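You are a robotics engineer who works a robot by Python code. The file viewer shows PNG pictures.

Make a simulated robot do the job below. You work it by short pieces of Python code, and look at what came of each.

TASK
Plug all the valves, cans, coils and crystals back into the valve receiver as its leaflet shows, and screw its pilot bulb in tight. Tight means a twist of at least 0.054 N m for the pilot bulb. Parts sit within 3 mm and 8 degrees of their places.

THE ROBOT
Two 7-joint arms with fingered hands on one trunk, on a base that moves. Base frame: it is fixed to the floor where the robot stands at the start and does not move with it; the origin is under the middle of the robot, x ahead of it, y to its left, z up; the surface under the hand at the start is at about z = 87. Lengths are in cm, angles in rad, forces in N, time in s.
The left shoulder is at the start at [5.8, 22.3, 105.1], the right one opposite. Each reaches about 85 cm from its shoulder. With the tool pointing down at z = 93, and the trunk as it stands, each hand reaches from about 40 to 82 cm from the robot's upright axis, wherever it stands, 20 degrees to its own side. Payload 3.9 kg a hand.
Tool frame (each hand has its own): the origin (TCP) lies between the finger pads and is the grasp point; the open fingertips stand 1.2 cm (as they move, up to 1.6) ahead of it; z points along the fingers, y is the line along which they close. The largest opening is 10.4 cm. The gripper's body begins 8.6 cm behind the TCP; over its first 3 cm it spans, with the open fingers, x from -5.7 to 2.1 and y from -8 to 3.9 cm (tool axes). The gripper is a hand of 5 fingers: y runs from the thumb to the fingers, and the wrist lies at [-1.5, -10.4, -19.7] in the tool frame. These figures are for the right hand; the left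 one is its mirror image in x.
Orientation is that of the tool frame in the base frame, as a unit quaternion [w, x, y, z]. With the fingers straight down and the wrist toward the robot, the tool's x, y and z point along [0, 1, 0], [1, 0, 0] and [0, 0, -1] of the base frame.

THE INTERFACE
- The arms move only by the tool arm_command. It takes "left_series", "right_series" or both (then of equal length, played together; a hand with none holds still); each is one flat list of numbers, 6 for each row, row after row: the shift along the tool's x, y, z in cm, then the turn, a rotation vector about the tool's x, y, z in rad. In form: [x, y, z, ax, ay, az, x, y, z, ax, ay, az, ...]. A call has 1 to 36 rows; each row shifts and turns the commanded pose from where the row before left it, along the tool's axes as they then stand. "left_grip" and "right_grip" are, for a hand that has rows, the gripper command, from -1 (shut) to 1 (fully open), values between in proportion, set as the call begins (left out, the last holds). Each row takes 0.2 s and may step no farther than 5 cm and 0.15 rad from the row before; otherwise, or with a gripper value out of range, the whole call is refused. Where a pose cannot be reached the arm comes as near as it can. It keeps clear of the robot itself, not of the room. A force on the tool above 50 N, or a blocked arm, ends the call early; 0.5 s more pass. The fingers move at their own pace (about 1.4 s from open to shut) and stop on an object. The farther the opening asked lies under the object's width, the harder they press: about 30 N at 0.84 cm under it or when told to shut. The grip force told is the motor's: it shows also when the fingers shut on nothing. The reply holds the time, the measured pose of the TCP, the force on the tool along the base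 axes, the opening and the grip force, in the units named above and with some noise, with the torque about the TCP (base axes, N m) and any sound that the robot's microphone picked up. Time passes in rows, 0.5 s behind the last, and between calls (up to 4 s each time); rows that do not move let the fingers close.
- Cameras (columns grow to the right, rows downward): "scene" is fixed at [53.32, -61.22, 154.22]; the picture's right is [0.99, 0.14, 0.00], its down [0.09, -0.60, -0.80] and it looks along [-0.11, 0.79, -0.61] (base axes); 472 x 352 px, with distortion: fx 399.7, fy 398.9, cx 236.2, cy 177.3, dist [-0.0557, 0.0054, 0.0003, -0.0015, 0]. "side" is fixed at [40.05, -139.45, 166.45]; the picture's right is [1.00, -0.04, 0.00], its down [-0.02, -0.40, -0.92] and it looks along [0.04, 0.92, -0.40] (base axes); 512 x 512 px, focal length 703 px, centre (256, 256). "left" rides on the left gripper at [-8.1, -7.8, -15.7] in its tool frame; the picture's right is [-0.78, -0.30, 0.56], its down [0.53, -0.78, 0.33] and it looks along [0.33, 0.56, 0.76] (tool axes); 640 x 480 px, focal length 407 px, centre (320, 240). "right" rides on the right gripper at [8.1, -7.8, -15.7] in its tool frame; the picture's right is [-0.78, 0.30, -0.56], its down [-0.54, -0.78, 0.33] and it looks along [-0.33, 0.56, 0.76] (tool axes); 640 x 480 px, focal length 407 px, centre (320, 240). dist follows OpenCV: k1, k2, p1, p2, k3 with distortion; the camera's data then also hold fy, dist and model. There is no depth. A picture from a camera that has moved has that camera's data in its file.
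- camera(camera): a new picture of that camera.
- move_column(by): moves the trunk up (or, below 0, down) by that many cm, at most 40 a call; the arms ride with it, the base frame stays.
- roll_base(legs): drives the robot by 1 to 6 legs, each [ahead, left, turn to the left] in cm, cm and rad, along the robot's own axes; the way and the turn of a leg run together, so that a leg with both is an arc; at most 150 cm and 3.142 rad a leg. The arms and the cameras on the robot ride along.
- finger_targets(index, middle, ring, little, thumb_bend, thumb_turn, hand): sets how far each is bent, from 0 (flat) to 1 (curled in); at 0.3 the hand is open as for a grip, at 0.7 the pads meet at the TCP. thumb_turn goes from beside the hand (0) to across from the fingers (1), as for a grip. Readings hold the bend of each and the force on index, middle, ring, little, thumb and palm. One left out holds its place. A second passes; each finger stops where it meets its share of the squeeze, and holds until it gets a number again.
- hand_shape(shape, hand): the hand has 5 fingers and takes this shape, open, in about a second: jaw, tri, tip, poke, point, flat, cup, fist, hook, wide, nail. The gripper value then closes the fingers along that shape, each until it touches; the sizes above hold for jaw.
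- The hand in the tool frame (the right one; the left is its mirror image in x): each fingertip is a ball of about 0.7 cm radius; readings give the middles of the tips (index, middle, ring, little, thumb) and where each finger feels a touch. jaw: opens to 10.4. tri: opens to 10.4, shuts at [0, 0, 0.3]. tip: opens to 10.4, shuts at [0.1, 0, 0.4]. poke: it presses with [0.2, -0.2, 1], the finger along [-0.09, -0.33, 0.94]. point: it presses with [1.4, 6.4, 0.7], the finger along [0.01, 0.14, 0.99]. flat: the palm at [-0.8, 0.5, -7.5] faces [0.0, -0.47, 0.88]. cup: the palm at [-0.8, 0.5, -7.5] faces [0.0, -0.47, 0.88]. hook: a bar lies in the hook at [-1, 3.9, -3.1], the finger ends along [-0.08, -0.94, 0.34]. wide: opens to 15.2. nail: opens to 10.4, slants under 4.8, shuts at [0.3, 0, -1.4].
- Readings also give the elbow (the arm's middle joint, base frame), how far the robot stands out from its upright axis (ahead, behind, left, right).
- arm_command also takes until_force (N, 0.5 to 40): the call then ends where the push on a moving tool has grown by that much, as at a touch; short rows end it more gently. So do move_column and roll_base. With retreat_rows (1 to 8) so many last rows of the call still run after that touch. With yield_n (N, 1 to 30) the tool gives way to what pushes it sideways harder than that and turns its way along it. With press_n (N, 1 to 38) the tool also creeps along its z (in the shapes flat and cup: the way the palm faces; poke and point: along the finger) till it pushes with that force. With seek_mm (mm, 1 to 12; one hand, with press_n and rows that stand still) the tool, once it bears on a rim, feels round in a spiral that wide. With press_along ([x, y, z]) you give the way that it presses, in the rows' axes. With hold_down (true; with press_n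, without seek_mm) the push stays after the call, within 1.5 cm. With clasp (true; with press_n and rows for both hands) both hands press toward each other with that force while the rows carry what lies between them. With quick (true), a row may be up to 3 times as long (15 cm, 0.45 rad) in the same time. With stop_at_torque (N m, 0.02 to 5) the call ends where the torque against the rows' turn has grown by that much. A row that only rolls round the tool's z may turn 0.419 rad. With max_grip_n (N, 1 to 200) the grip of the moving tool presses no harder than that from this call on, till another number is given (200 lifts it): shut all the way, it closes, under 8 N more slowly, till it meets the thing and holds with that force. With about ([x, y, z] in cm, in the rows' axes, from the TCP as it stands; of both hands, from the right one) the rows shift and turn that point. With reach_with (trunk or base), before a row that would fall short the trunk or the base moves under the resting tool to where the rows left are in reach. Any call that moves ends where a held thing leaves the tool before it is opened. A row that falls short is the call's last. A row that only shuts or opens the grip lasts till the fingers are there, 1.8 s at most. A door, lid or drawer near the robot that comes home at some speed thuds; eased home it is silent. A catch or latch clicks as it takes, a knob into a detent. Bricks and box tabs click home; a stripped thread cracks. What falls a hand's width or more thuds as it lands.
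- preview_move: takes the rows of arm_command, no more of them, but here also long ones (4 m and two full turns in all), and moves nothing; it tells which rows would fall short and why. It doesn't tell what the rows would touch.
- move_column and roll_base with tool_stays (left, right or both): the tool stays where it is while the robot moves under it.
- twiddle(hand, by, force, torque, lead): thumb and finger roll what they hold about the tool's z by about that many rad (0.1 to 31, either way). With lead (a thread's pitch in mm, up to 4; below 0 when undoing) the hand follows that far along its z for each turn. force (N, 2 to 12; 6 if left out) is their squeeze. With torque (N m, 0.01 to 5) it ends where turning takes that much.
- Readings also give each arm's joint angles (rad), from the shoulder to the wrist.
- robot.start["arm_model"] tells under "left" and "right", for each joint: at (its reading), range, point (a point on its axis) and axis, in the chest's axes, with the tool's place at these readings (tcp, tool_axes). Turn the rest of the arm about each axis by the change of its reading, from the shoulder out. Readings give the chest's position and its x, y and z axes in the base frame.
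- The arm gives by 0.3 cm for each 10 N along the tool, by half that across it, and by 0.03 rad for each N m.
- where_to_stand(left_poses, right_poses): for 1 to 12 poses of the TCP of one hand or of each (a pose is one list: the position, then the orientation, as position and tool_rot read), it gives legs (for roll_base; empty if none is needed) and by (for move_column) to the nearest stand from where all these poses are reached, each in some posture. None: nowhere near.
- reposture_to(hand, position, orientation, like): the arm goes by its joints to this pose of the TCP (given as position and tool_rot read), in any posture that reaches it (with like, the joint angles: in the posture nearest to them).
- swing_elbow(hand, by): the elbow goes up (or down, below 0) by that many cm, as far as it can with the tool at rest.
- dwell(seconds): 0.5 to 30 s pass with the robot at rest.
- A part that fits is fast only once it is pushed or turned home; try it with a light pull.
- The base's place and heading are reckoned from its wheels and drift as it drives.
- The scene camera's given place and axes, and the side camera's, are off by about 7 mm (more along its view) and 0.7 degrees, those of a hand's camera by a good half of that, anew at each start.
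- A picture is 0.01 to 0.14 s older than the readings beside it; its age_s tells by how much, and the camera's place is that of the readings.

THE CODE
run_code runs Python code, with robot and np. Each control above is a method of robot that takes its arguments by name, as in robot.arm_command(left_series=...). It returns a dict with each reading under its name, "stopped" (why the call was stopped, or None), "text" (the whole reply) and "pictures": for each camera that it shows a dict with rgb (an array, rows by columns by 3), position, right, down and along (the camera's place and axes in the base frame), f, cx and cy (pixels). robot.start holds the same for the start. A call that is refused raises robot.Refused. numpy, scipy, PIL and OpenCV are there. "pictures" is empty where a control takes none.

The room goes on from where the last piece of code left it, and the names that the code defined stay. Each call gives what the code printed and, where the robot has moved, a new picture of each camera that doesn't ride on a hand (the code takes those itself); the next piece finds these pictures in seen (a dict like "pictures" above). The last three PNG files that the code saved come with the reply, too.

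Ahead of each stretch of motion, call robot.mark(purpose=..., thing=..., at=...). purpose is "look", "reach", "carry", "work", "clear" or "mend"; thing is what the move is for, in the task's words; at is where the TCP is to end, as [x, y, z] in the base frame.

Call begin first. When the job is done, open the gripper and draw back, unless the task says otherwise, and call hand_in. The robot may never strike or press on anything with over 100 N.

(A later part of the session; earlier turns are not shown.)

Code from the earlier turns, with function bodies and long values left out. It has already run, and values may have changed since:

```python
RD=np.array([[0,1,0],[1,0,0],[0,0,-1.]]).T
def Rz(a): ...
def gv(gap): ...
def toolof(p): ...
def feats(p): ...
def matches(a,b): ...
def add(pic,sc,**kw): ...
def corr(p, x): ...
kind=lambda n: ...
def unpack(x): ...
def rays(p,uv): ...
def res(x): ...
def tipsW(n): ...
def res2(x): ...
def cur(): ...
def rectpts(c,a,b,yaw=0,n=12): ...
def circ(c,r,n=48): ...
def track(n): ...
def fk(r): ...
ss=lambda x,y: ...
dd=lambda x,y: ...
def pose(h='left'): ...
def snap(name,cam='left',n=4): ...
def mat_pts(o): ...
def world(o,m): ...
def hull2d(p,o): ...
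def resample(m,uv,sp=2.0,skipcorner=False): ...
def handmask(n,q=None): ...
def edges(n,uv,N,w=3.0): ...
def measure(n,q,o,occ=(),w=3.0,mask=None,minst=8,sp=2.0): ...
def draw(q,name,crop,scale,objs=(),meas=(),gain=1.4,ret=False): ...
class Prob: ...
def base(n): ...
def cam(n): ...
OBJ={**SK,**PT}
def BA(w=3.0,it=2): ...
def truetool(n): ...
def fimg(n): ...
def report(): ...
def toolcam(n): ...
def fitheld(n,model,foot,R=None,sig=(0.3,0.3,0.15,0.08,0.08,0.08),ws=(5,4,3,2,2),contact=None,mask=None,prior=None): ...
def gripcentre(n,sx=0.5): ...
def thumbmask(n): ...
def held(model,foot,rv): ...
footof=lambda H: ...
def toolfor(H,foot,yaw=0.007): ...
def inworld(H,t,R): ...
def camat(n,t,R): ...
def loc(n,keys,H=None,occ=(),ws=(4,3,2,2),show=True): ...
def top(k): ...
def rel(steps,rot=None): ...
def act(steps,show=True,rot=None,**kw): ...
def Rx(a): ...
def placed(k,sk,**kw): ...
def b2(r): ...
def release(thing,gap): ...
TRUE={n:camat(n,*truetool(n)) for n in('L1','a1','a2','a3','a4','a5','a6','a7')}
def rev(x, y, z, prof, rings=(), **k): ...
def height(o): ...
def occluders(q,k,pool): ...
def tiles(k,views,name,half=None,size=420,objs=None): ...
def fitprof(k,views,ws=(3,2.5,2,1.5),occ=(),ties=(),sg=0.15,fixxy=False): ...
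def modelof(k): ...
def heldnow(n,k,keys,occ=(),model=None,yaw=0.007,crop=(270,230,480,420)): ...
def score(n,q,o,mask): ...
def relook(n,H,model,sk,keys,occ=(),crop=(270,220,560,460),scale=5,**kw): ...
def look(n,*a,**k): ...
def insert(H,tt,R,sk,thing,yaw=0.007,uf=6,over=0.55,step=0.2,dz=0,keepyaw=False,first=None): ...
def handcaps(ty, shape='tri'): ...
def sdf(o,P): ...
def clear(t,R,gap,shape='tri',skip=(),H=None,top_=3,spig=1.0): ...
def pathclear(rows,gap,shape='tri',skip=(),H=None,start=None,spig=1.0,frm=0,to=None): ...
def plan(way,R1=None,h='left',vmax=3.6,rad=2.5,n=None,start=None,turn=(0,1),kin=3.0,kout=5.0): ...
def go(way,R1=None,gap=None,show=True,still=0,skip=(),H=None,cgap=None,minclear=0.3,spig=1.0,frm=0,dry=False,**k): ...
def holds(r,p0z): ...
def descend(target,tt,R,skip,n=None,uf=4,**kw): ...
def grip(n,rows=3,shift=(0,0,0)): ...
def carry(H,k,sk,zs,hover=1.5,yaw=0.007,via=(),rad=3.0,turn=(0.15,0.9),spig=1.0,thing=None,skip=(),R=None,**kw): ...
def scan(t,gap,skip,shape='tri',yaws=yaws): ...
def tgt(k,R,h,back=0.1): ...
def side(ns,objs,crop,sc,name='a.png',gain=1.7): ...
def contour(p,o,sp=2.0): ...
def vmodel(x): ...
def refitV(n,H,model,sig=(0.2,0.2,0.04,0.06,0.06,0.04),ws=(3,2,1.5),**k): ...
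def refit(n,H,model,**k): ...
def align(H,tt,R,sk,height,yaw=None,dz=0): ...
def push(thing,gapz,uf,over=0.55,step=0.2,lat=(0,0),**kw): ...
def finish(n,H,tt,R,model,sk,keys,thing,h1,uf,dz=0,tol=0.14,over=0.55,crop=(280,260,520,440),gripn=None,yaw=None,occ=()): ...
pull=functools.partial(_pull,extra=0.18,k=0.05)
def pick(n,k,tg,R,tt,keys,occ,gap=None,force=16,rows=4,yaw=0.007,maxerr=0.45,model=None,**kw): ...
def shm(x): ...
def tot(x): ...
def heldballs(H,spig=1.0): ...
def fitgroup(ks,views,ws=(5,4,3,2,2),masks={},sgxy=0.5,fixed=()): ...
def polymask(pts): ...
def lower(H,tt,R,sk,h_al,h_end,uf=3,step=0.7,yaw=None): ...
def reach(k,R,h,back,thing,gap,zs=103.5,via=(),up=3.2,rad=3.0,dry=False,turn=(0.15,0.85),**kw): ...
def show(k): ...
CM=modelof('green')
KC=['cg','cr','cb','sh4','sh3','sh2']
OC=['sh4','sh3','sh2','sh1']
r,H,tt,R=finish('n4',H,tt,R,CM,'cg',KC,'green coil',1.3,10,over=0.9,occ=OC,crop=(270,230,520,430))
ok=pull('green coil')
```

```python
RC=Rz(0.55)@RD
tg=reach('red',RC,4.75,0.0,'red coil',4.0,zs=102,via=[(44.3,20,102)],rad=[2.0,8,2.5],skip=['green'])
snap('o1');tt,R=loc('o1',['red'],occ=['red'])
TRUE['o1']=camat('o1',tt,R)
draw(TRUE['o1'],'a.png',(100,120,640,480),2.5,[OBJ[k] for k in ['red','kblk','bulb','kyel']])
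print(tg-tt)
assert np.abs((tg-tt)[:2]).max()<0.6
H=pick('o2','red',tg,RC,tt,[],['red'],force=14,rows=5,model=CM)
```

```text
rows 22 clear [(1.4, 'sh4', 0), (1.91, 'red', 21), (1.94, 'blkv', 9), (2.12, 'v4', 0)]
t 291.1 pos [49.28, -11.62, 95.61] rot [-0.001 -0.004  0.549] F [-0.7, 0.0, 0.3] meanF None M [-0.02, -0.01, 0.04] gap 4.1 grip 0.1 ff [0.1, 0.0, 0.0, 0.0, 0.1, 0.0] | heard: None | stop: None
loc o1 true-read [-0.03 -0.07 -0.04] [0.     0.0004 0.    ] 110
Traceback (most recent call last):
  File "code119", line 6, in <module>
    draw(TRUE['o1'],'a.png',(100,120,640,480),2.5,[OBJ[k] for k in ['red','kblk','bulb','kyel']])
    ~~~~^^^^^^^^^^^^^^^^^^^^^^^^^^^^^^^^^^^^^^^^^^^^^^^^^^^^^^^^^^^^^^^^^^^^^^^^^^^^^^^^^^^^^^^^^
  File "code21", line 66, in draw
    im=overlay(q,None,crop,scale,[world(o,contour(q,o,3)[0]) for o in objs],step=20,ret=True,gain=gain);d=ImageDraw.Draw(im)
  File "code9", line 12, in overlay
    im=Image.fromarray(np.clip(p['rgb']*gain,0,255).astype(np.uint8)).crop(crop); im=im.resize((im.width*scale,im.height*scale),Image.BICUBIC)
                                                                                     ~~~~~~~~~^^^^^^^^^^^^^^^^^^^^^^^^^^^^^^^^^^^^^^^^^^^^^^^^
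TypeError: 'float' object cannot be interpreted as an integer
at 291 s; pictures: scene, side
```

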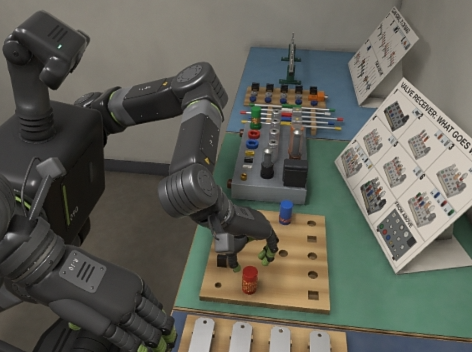

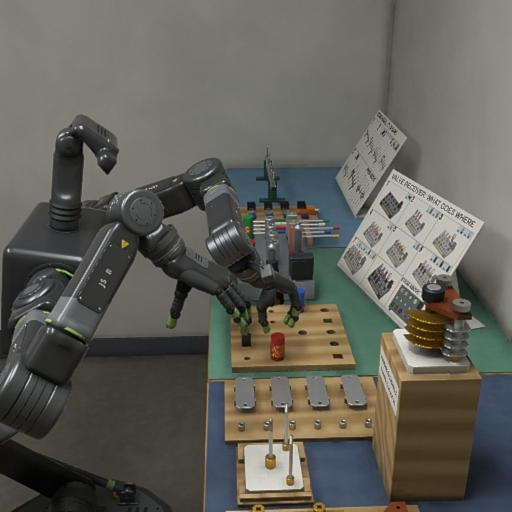

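```python
draw(TRUE['o1'],'a.png',(100,120,640,480),2,[OBJ[k] for k in ['red','kblk','bulb','kyel']])
print(tg-tt)
assert np.abs((tg-tt)[:2]).max()<0.6
H=pick('o2','red',tg,RC,tt,[],['red'],force=14,rows=5,model=CM)
```

```text
[-0.00664608 -0.00414366 -3.3413741 ]
rows 6 clear [(3.71, 'board', 5), (6.21, 'kblk', 5), (10.3, 'bulb', 5), (12.67, 'kyel', 5)]
t 293.1 pos [49.09, -11.64, 91.98] rot [0.003 0.    0.547] F [0.3, 0.9, -0.1] meanF None M [-0.02, 0.02, 0.0] gap 4.1 grip 0.1 ff [0.1, 0.0, 0.0, 0.0, 0.1, 0.0] | heard: None | stop: None
loc o2a true-read [ 0.02 -0.01  0.04] [-0.0004 -0.0003  0.    ] 110
to go [ 0.14 -0.05  0.2 ]
t 294.5 pos [49.17, -11.74, 91.78] rot [0.003 0.    0.547] F [0.1, -0.7, 0.0] meanF [0.26, 0.24, -0.1] M [0.0, -0.02, 0.03] gap 2.32 grip 11.1 ff [4.6, 4.4, 0.0, 0.1, 8.6, 0.0] | heard: None | stop: None
tips [[-0.79, 1.84, 0.4], [0.85, 1.73, 0.38], [2.52, -0.68, -5.9], [3.57, -0.84, -6.53], [-0.05, -2.05, 0.32]] [[-0.66, 1.26, 0.43], [0.67, 1.25, 0.34], None, None, [0.0, -1.48, 0.34]]
foot expected [-0.02  0.08  4.3 ] fit [-0.06 -0.08  4.32] [-0.001  0.004  0.   ]
at 295 s; pictures: scene, side, a.png, b.png
```

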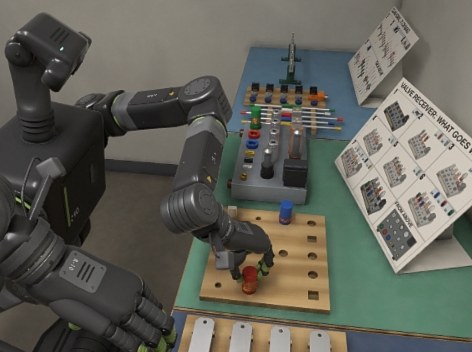

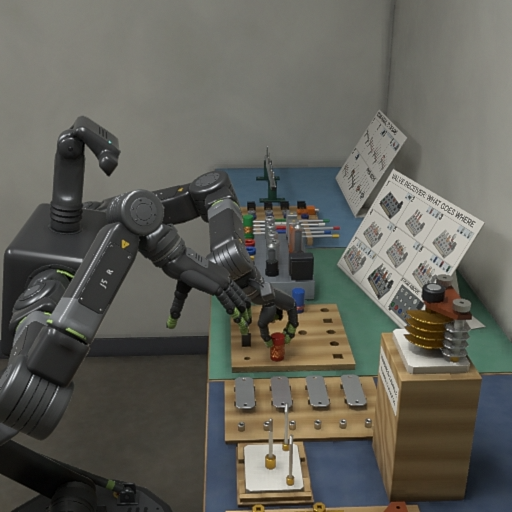

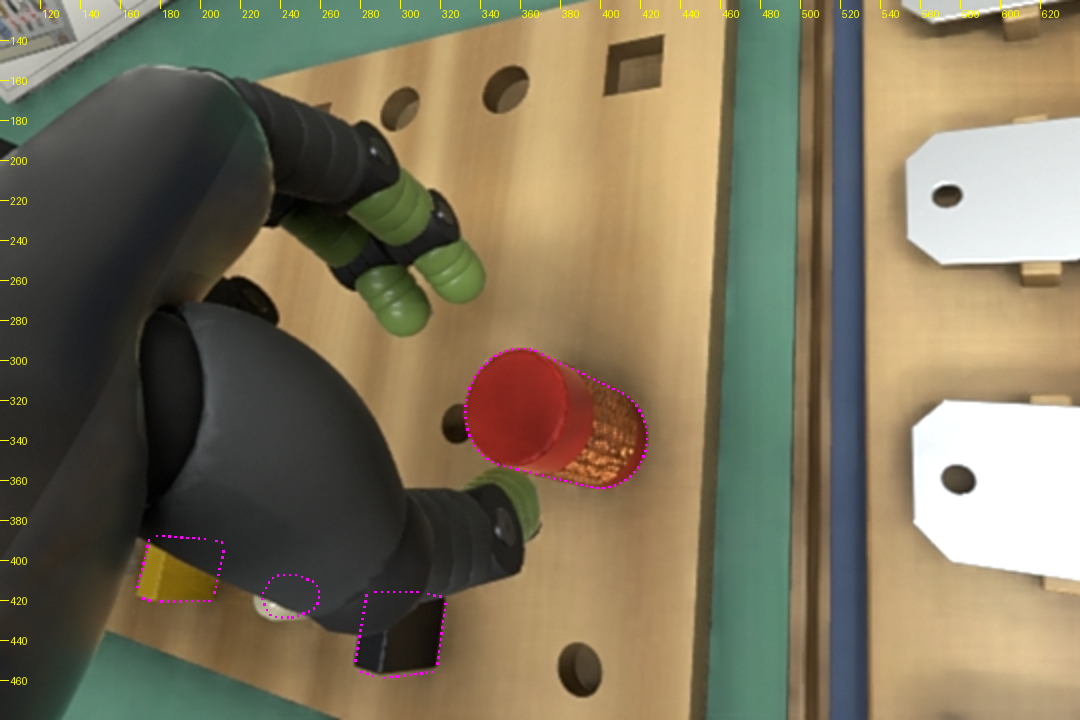

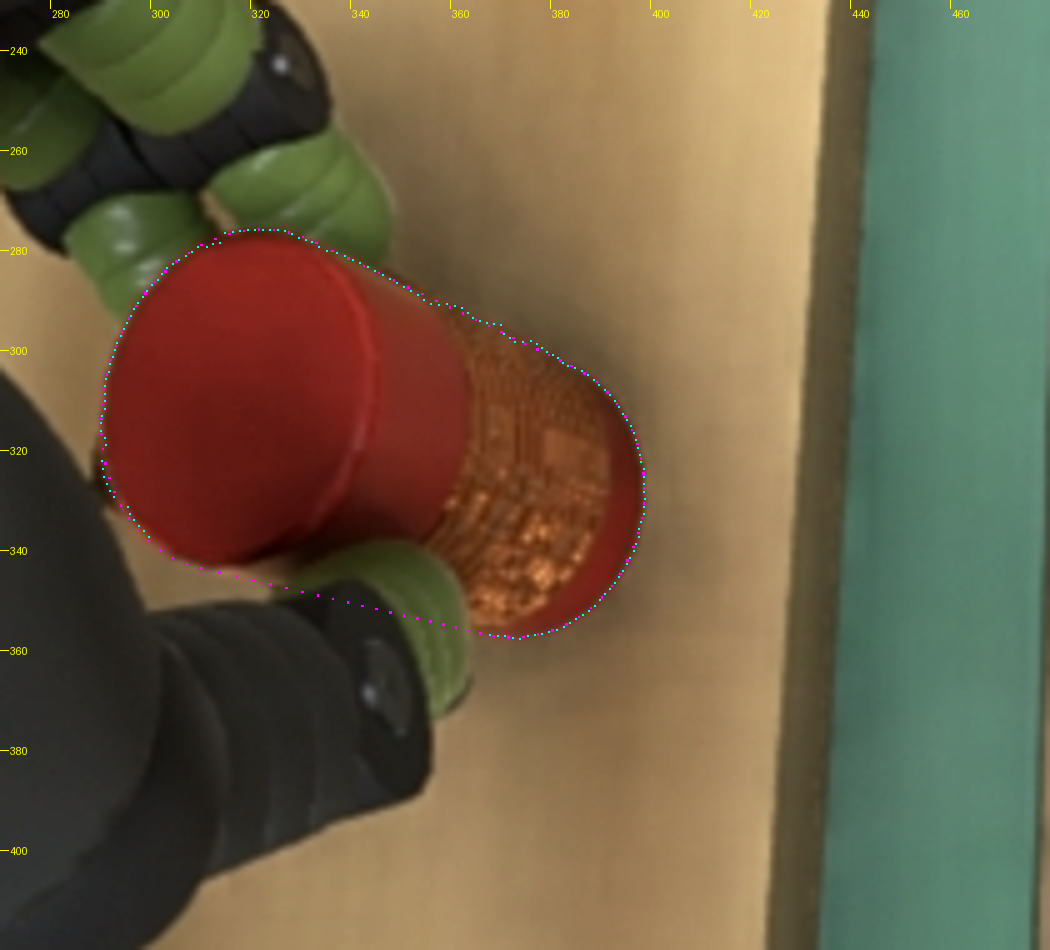

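```python
ys=np.arange(0.3,0.9,0.05)
print(scan(top('cr')+[0,0,4.1],3.9,['red','cr'],yaws=ys));print(' '.join('%5.2f'%y for y in ys))
r=carry(H,'red','cr',101.3,hover=1.9,yaw=0.04,via=[(44.0,15,101.3)],rad=[3,8,2.0],spig=1.1,thing='red coil',skip=['cr'],minclear=0.8)
KC=['cr','cb','sh3','sh2','sh1','ksy'];OC=['sh4','sh3','sh2','sh1','green']
H,tt,R=look('o3',H,CM,'cr',KC,OC,span=0.12,ws=(2,1.5),crop=(250,180,600,480),scale=4)
TRUE['o3']=camat('o3',tt,R)
```

```text
0.5   0.6   0.7   0.8   0.9   1.1   1.2   1.2   1.0   0.8   0.6   0.4   0.2
 0.30  0.35  0.40  0.45  0.50  0.55  0.60  0.65  0.70  0.75  0.80  0.85  0.90
rows 22 clear [(1.6, 'green', 21), (2.0, 'chassis', 21), (2.21, 'sh3', 21), (2.32, 'blkv', 13)]
t 300.1 pos [44.67, 40.49, 99.29] rot [-0.007  0.001  0.581] F [-0.1, -0.2, -0.7] meanF None M [-0.01, 0.01, 0.02] gap 2.25 grip 13.9 ff [6.4, 5.0, 0.0, 0.0, 12.3, 0.0] | heard: None | stop: None
held [-0.11 -0.1   4.3 ] moved [-0.05 -0.01 -0.02] [ 0.004 -0.013  0.002] score 4.84
loc o3 true-read [-0.    0.04 -0.11] [ 0.0031  0.001  -0.0018] 342
foot - socket [-0.09  0.1   2.16] tilt [-0.016 -0.003  0.037]
at 300 s; pictures: scene, side, a.png
```

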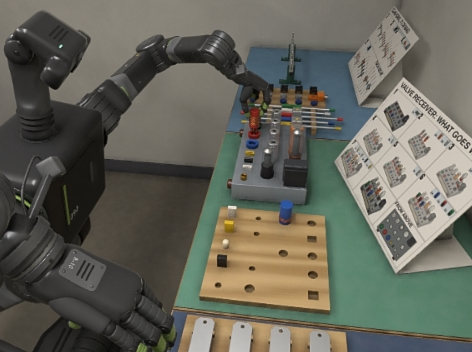

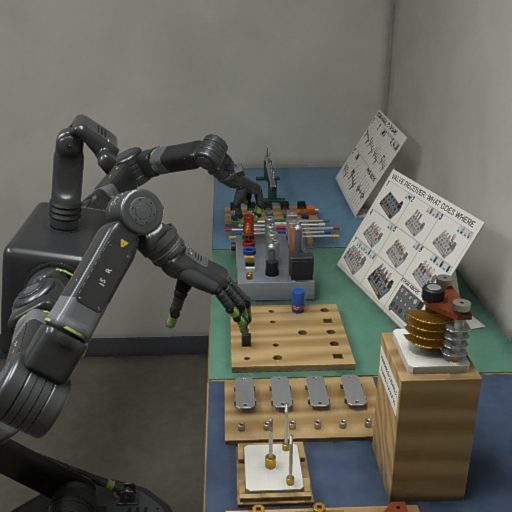

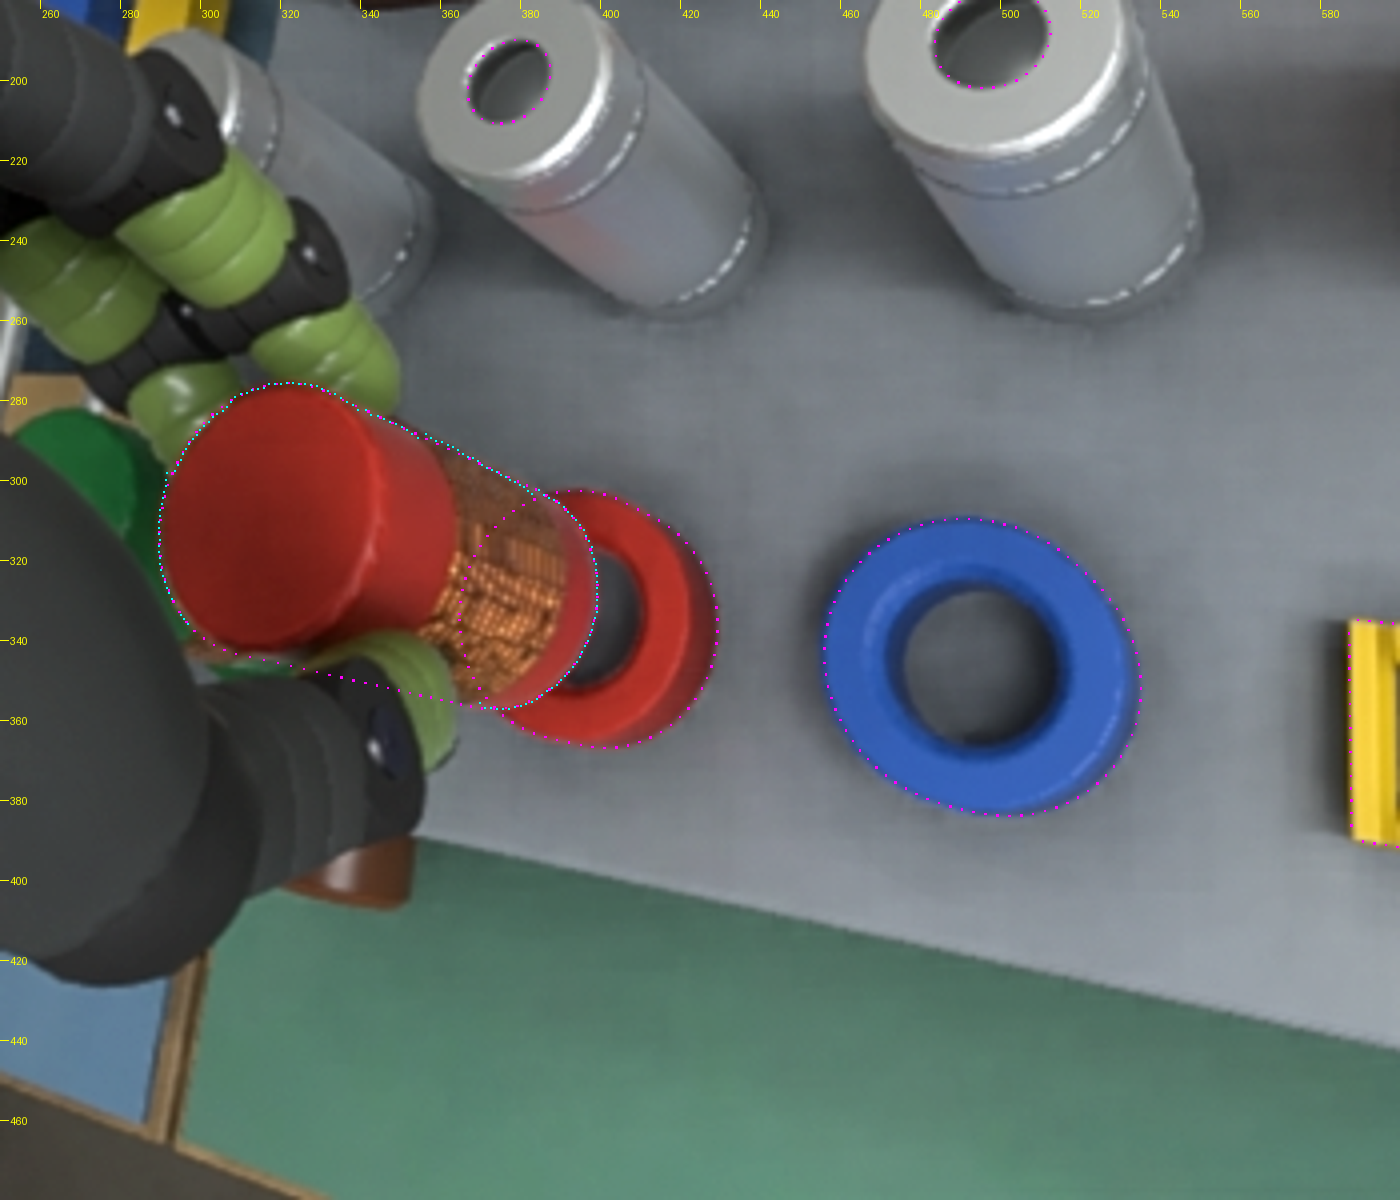

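```python
def finish2(n,H,tt,R,model,sk,keys,thing,h1,uf,occ,over=0.9,crop=(270,230,520,430),span=0.08):
    align(H,tt,R,sk,h1)
    H,tt,R=look(n+'a',H,model,sk,keys,occ,crop=crop,scale=5,span=span,ws=(2,1.5))
    e=footof(inworld(H,tt,R))-top(sk)
    assert np.hypot(e[0],e[1])<0.3,'off'
    lat=-e[:2]*0.8 if np.hypot(e[0],e[1])>0.05 else (0,0)
    r=push(thing,e[2],uf,over=over,lat=lat)
    return r,H
def confirm(n,r,k,sk,thing,gap,keys,occ,crop=(270,230,520,430)):
    if not(r.get('heard') and 'snap' in str(r['heard'])): print('NO SNAP');snap(n);return False
    ok=pull(thing);print(ok)
    if ok: release(thing,gap);placed(k,sk)
    snap(n);t5,R5=loc(n,keys,occ=occ);TRUE[n]=camat(n,t5,R5)
    draw(TRUE[n],'b.png',crop,5,[OBJ[j] for j in [k,sk]+keys]);return ok
r,H=finish2('o4',H,tt,R,CM,'cr',KC,'red coil',1.3,10,OC)
ok=confirm('o5',r,'red','cr','red coil',3.9,KC[1:],OC)
```

```text
align [ 0.1  -0.17 -0.86] [ 0.016  0.003 -0.   ]
t 300.8 pos [44.95, 40.21, 98.34] rot [0.014 0.    0.578] F [0.3, 0.0, 0.9] meanF None M [0.03, 0.01, -0.05] gap 2.25 grip 14.0 ff [6.6, 5.0, 0.0, 0.0, 12.3, 0.0] | heard: None | stop: None
held [-0.11 -0.1   4.29] moved [-0.   -0.01 -0.01] [-0.001  0.002 -0.002] score 5.02
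loc o4a true-read [-0.01  0.06 -0.01] [0.0026 0.0005 0.0001] 346
foot - socket [ 0.16 -0.08  1.32] tilt [0.006 0.001 0.038]
seat z (reading) 97.02
t 303.6 pos [44.72, 40.32, 97.07] rot [ 0.013 -0.007  0.581] F [1.2, 0.5, 2.5] meanF None M [-0.03, 0.04, 0.0] gap 2.29 grip 13.9 ff [7.3, 6.2, 0.0, 0.0, 12.4, 0.0] | heard: snap | stop: stopped in row 12 (left hand): the force on the tool changed by as much as was asked; the commanded pose now lies on the row's line, as far along as the tool got
pull: d 0.3 dz -0.07 F [1.4, 1.3, -4.4] meanF [1.91, 0.92, -3.2] heard None None
True
t 307.0 pos [44.71, 40.42, 97.03] rot [0.01  0.001 0.581] F [-0.2, 0.0, 0.4] meanF [0.33, 0.3, -0.33] M [-0.01, -0.01, -0.04] gap 3.93 grip 0.2 ff [0.0, 0.0, 0.1, 0.1, 0.0, 0.0] | heard: None | stop: None
loc o5 true-read [-0.02 -0.02 -0.03] [ 0.003   0.0005 -0.0021] 300
at 307 s; pictures: scene, side, a.png, b.png
```

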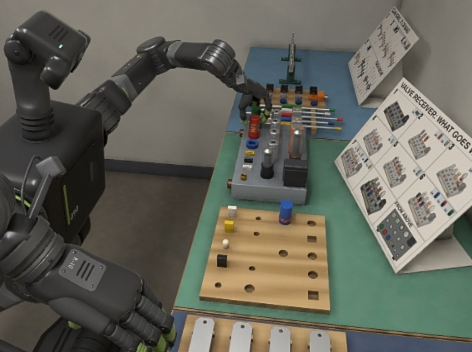

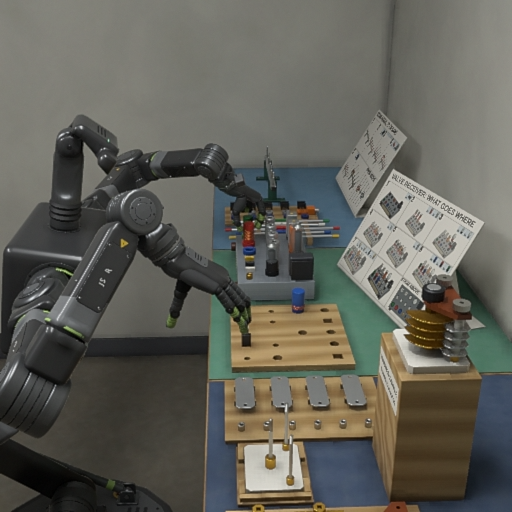

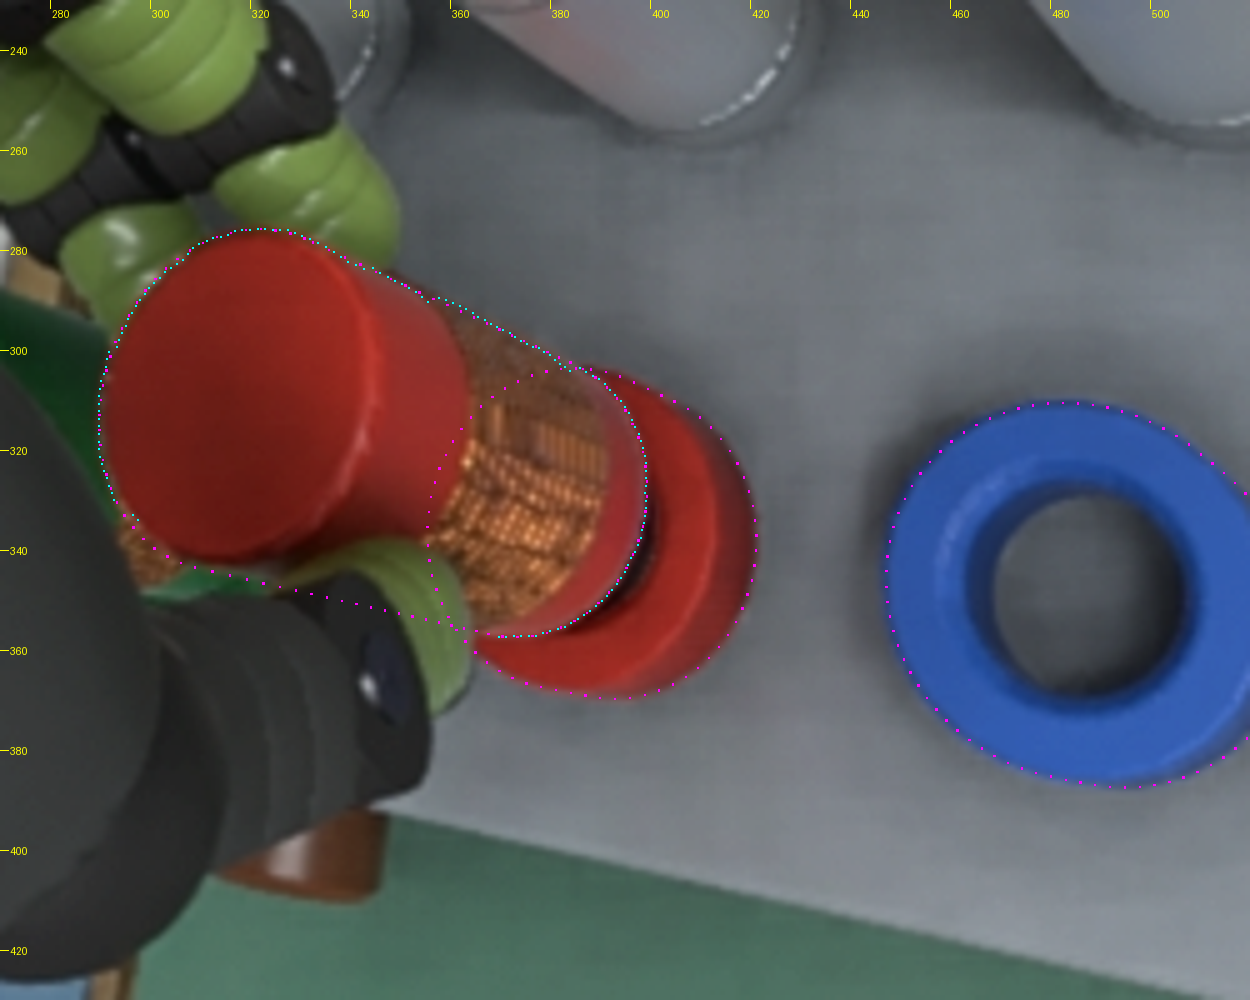

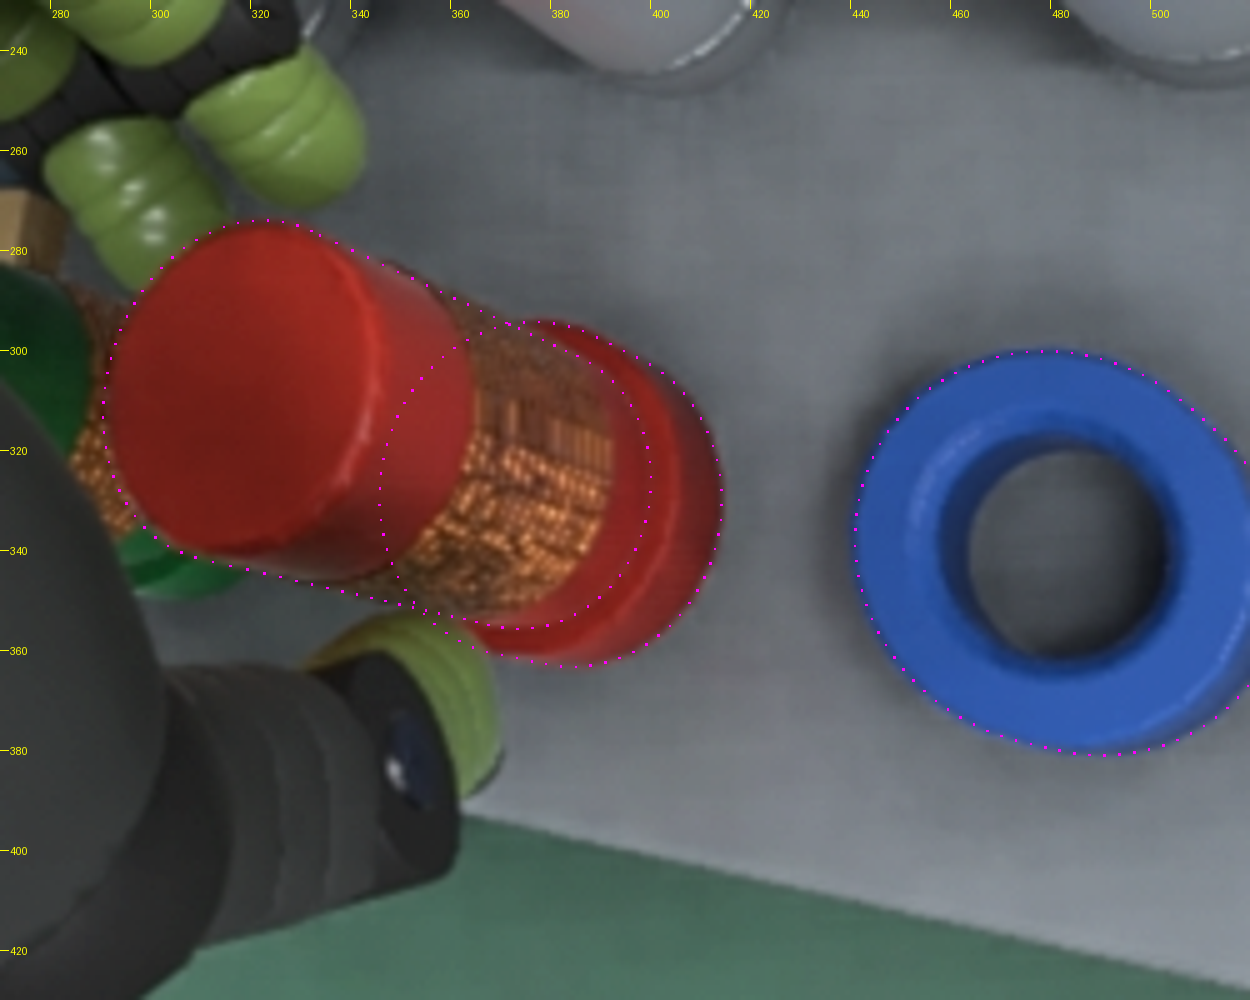

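```python
RC=Rz(0.55)@RD
tg=reach('blue',RC,4.8,0.0,'blue coil',4.0,zs=102.3,via=[(45.0,19,102.3)],rad=[2.0,8,2.5],skip=['red'],minclear=0.8)
snap('p1');tt,R=loc('p1',['blue'],occ=['blue'])
TRUE['p1']=camat('p1',tt,R)
draw(TRUE['p1'],'a.png',(100,120,640,480),2,[OBJ[k] for k in ['blue','kwh','bulb','kyel']])
print(tg-tt)
assert np.abs((tg-tt)[:2]).max()<0.6
H=pick('p2','blue',tg,RC,tt,[],['blue'],force=14,rows=5,model=CM)
```

```text
rows 16 clear [(1.14, 'blkv', 8), (1.29, 'sh3', 0), (1.3, 'green', 0), (1.86, 'sh4', 0)]
t 311.4 pos [55.32, 8.99, 95.55] rot [0.004 0.004 0.549] F [-0.1, -0.1, 0.2] meanF None M [-0.04, 0.02, -0.04] gap 3.97 grip 0.1 ff [0.0, 0.0, 0.0, 0.1, 0.1, 0.1] | heard: None | stop: None
loc p1 true-read [0.07 0.05 0.05] [-0.0001  0.0001 -0.    ] 112
[ 0.10716661  0.12467015 -3.32004004]
rows 6 clear [(2.31, 'trafo', 5), (3.67, 'board', 5), (4.51, 'chassis', 5), (6.67, 'blkv', 5)]
t 313.2 pos [55.41, 9.21, 92.24] rot [ 0.001 -0.004  0.551] F [-0.6, -0.1, 0.6] meanF None M [0.02, -0.01, 0.02] gap 3.97 grip 0.0 ff [0.0, 0.1, 0.1, 0.0, 0.1, 0.1] | heard: None | stop: None
loc p2a true-read [0.08 0.08 0.09] [-0.0001 -0.     -0.    ] 115
to go [ 0.01 -0.13 -0.05]
t 314.7 pos [55.58, 9.1, 92.34] rot [ 0.004 -0.004  0.551] F [0.4, 0.2, 0.1] meanF [0.24, 0.3, 0.08] M [0.01, 0.02, 0.02] gap 2.18 grip 13.8 ff [7.3, 5.8, 0.1, 0.1, 12.6, 0.0] | heard: None | stop: None
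tips [[-0.93, 1.61, 0.4], [0.91, 1.62, 0.43], [2.55, -0.75, -5.93], [3.6, -0.81, -6.64], [-0.01, -2.1, 0.23]] [[-0.73, 1.21, 0.4], [0.68, 1.29, 0.46], None, None, [-0.03, -1.6, 0.27]]
foot expected [ 0.09 -0.06  4.86] fit [ 0.06 -0.05  4.87] [-0.     0.018  0.001]
at 315 s; pictures: scene, side, a.png, b.png
```

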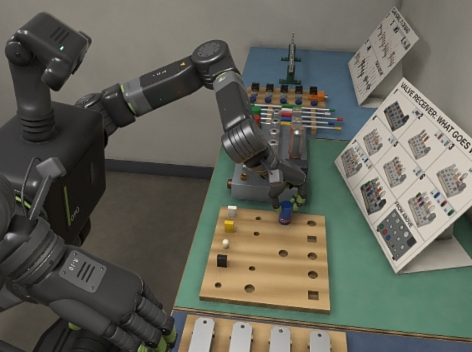

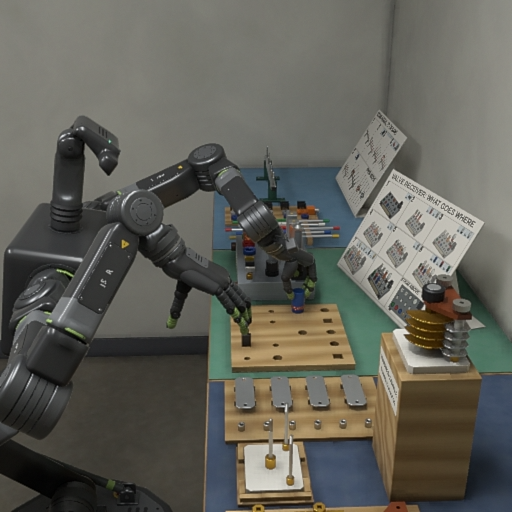

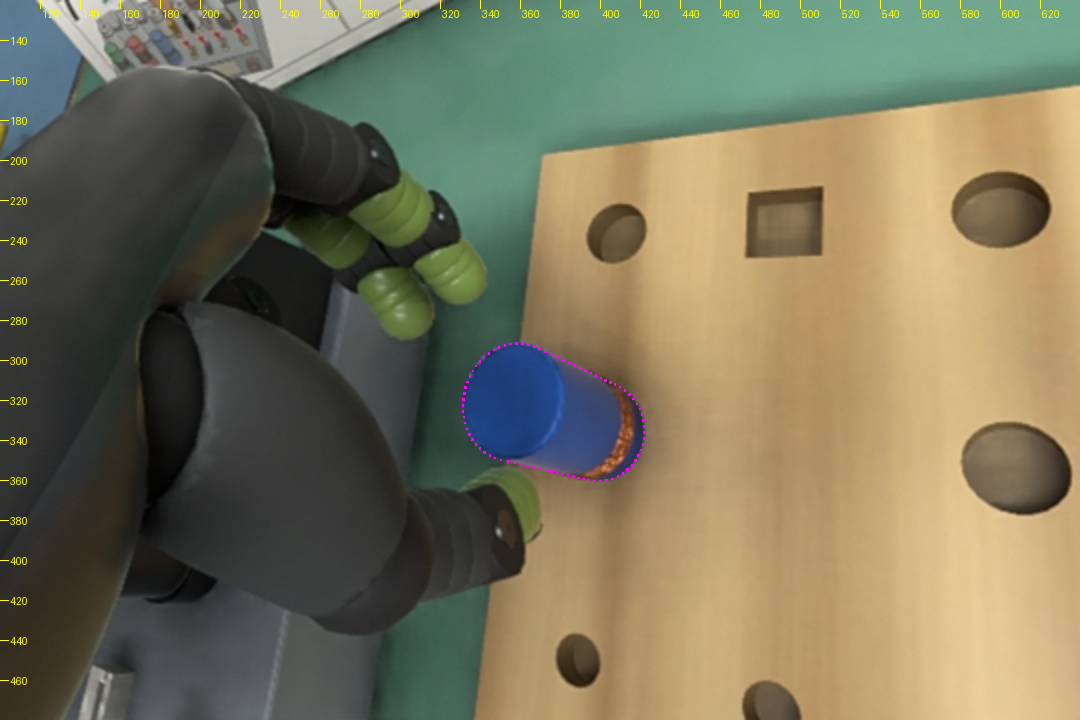

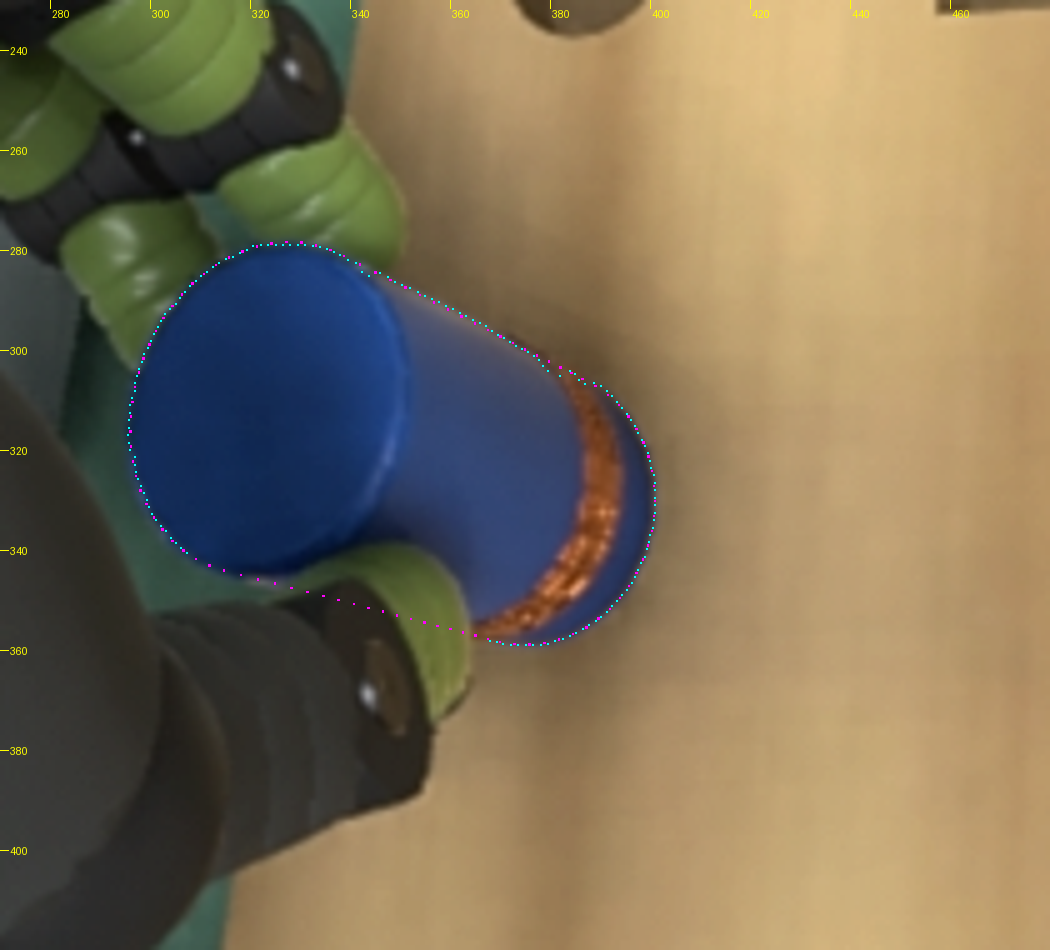

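```python
r=carry(H,'blue','cb',101.5,hover=1.9,yaw=0.05,via=[(43.6,14.5,101.5)],rad=[3,6,2.0],spig=1.1,thing='blue coil',skip=['cb'],minclear=0.8)
KC=['cb','sh2','sh1','ksy','ksb','blk'];OC=['sh3','sh2','sh1','red','blkv']
H,tt,R=look('p3',H,CM,'cb',KC,OC,span=0.12,ws=(2,1.5),crop=(250,180,640,480),scale=4)
TRUE['p3']=camat('p3',tt,R)
```

```text
rows 16 clear [(1.87, 'red', 15), (2.0, 'chassis', 15), (2.44, 'trafo', 0), (2.66, 'sh2', 15)]
t 319.0 pos [44.87, 34.99, 99.34] rot [-0.011 -0.009  0.593] F [0.2, 0.6, -0.4] meanF None M [0.01, 0.03, 0.02] gap 2.16 grip 13.7 ff [7.5, 6.2, 0.1, 0.1, 11.9, 0.0] | heard: None | stop: None
held [-0.02 -0.16  4.9 ] moved [-0.09 -0.12  0.03] [ 0.025 -0.012 -0.007] score 4.91
loc p3 true-read [-0.04  0.04 -0.1 ] [ 0.0013  0.0003 -0.0012] 258
foot - socket [0.   0.01 1.63] tilt [-0.021  0.016  0.053]
at 319 s; pictures: scene, side, a.png
```

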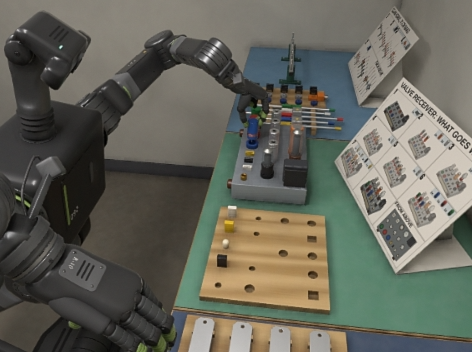

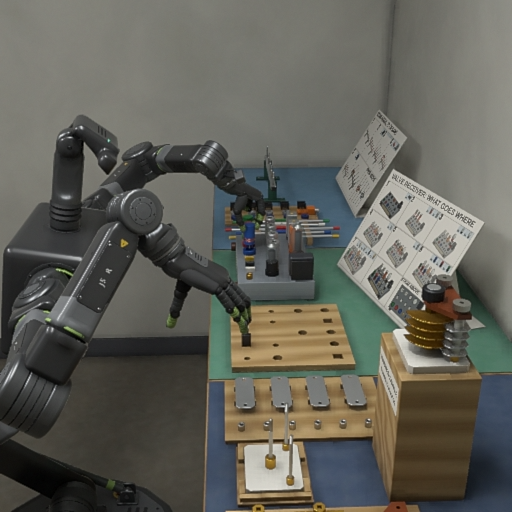

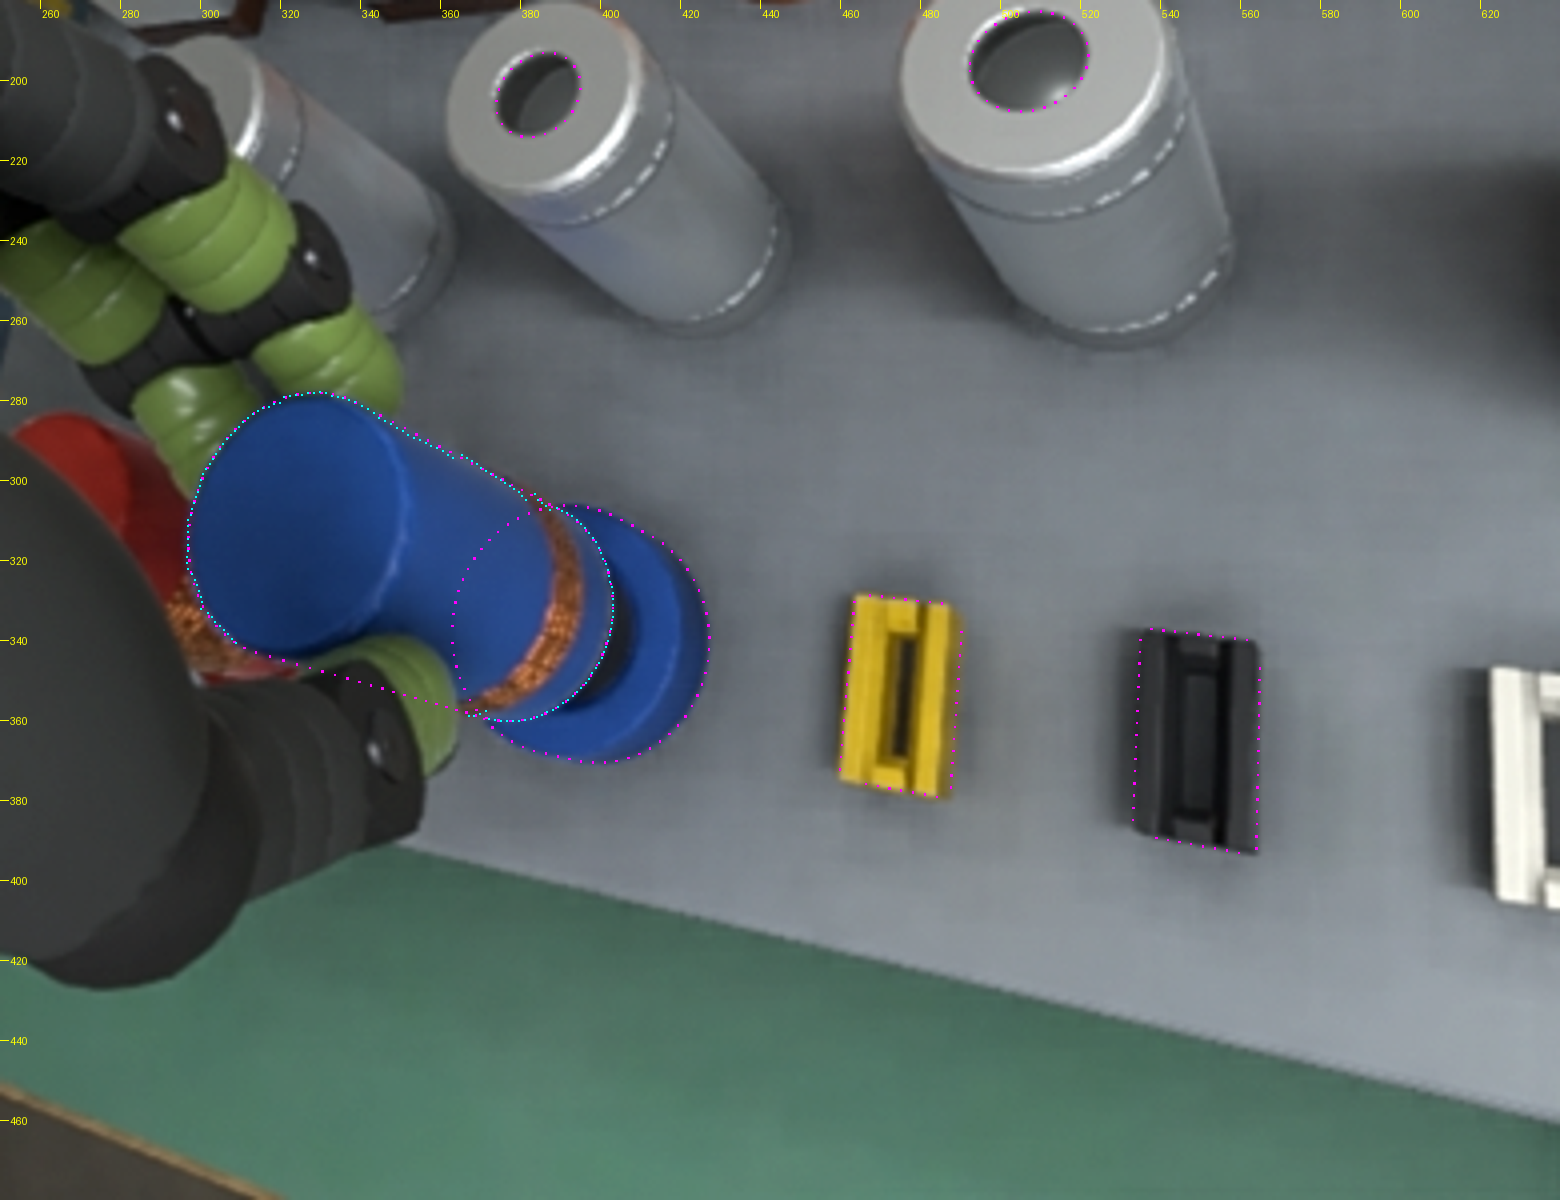

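```python
r,H=finish2('p4',H,tt,R,CM,'cb',KC,'blue coil',1.25,10,OC)
ok=confirm('p5',r,'blue','cb','blue coil',3.9,KC[1:],OC,crop=(270,230,640,430))
```

```text
align [-0.08 -0.12 -0.38] [ 0.022 -0.015  0.   ]
t 319.7 pos [44.74, 34.71, 98.81] rot [ 0.    -0.032  0.599] F [1.8, 1.0, -0.6] meanF None M [-0.01, -0.01, 0.0] gap 2.16 grip 14.4 ff [7.4, 6.1, 0.0, 0.1, 12.0, 0.0] | heard: None | stop: None
held [-0.02 -0.16  4.91] moved [0.   0.   0.01] [ 0.    -0.003  0.006] score 4.95
loc p4a true-read [0.05 0.13 0.01] [ 0.0014  0.0013 -0.0014] 269
foot - socket [ 0.05 -0.09  1.2 ] tilt [-0.007 -0.003  0.054]
seat z (reading) 97.61
t 322.5 pos [44.64, 34.91, 97.45] rot [ 0.001 -0.027  0.599] F [1.4, 2.8, 1.3] meanF None M [0.03, -0.01, 0.03] gap 2.21 grip 13.5 ff [9.2, 7.6, 0.0, 0.0, 11.9, 0.1] | heard: snap | stop: stopped in row 11 (left hand): the force on the tool changed by as much as was asked; the commanded pose now lies on the row's line, as far along as the tool got
pull: d 0.24 dz 0.03 F [0.7, 2.0, -2.0] meanF [1.69, 2.5, -2.18] heard None None
True
t 325.0 pos [44.69, 34.94, 97.66] rot [ 0.001 -0.03   0.599] F [-0.3, 0.3, -0.1] meanF [0.56, 0.91, -0.69] M [-0.02, -0.01, 0.01] gap 4.1 grip 0.1 ff [0.0, 0.0, 0.0, 0.2, 0.0, 0.0] | heard: None | stop: None
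loc p5 true-read [ 0.02 -0.07 -0.02] [ 0.0016  0.0011 -0.0017] 224
at 325 s; pictures: scene, side, a.png, b.png
```

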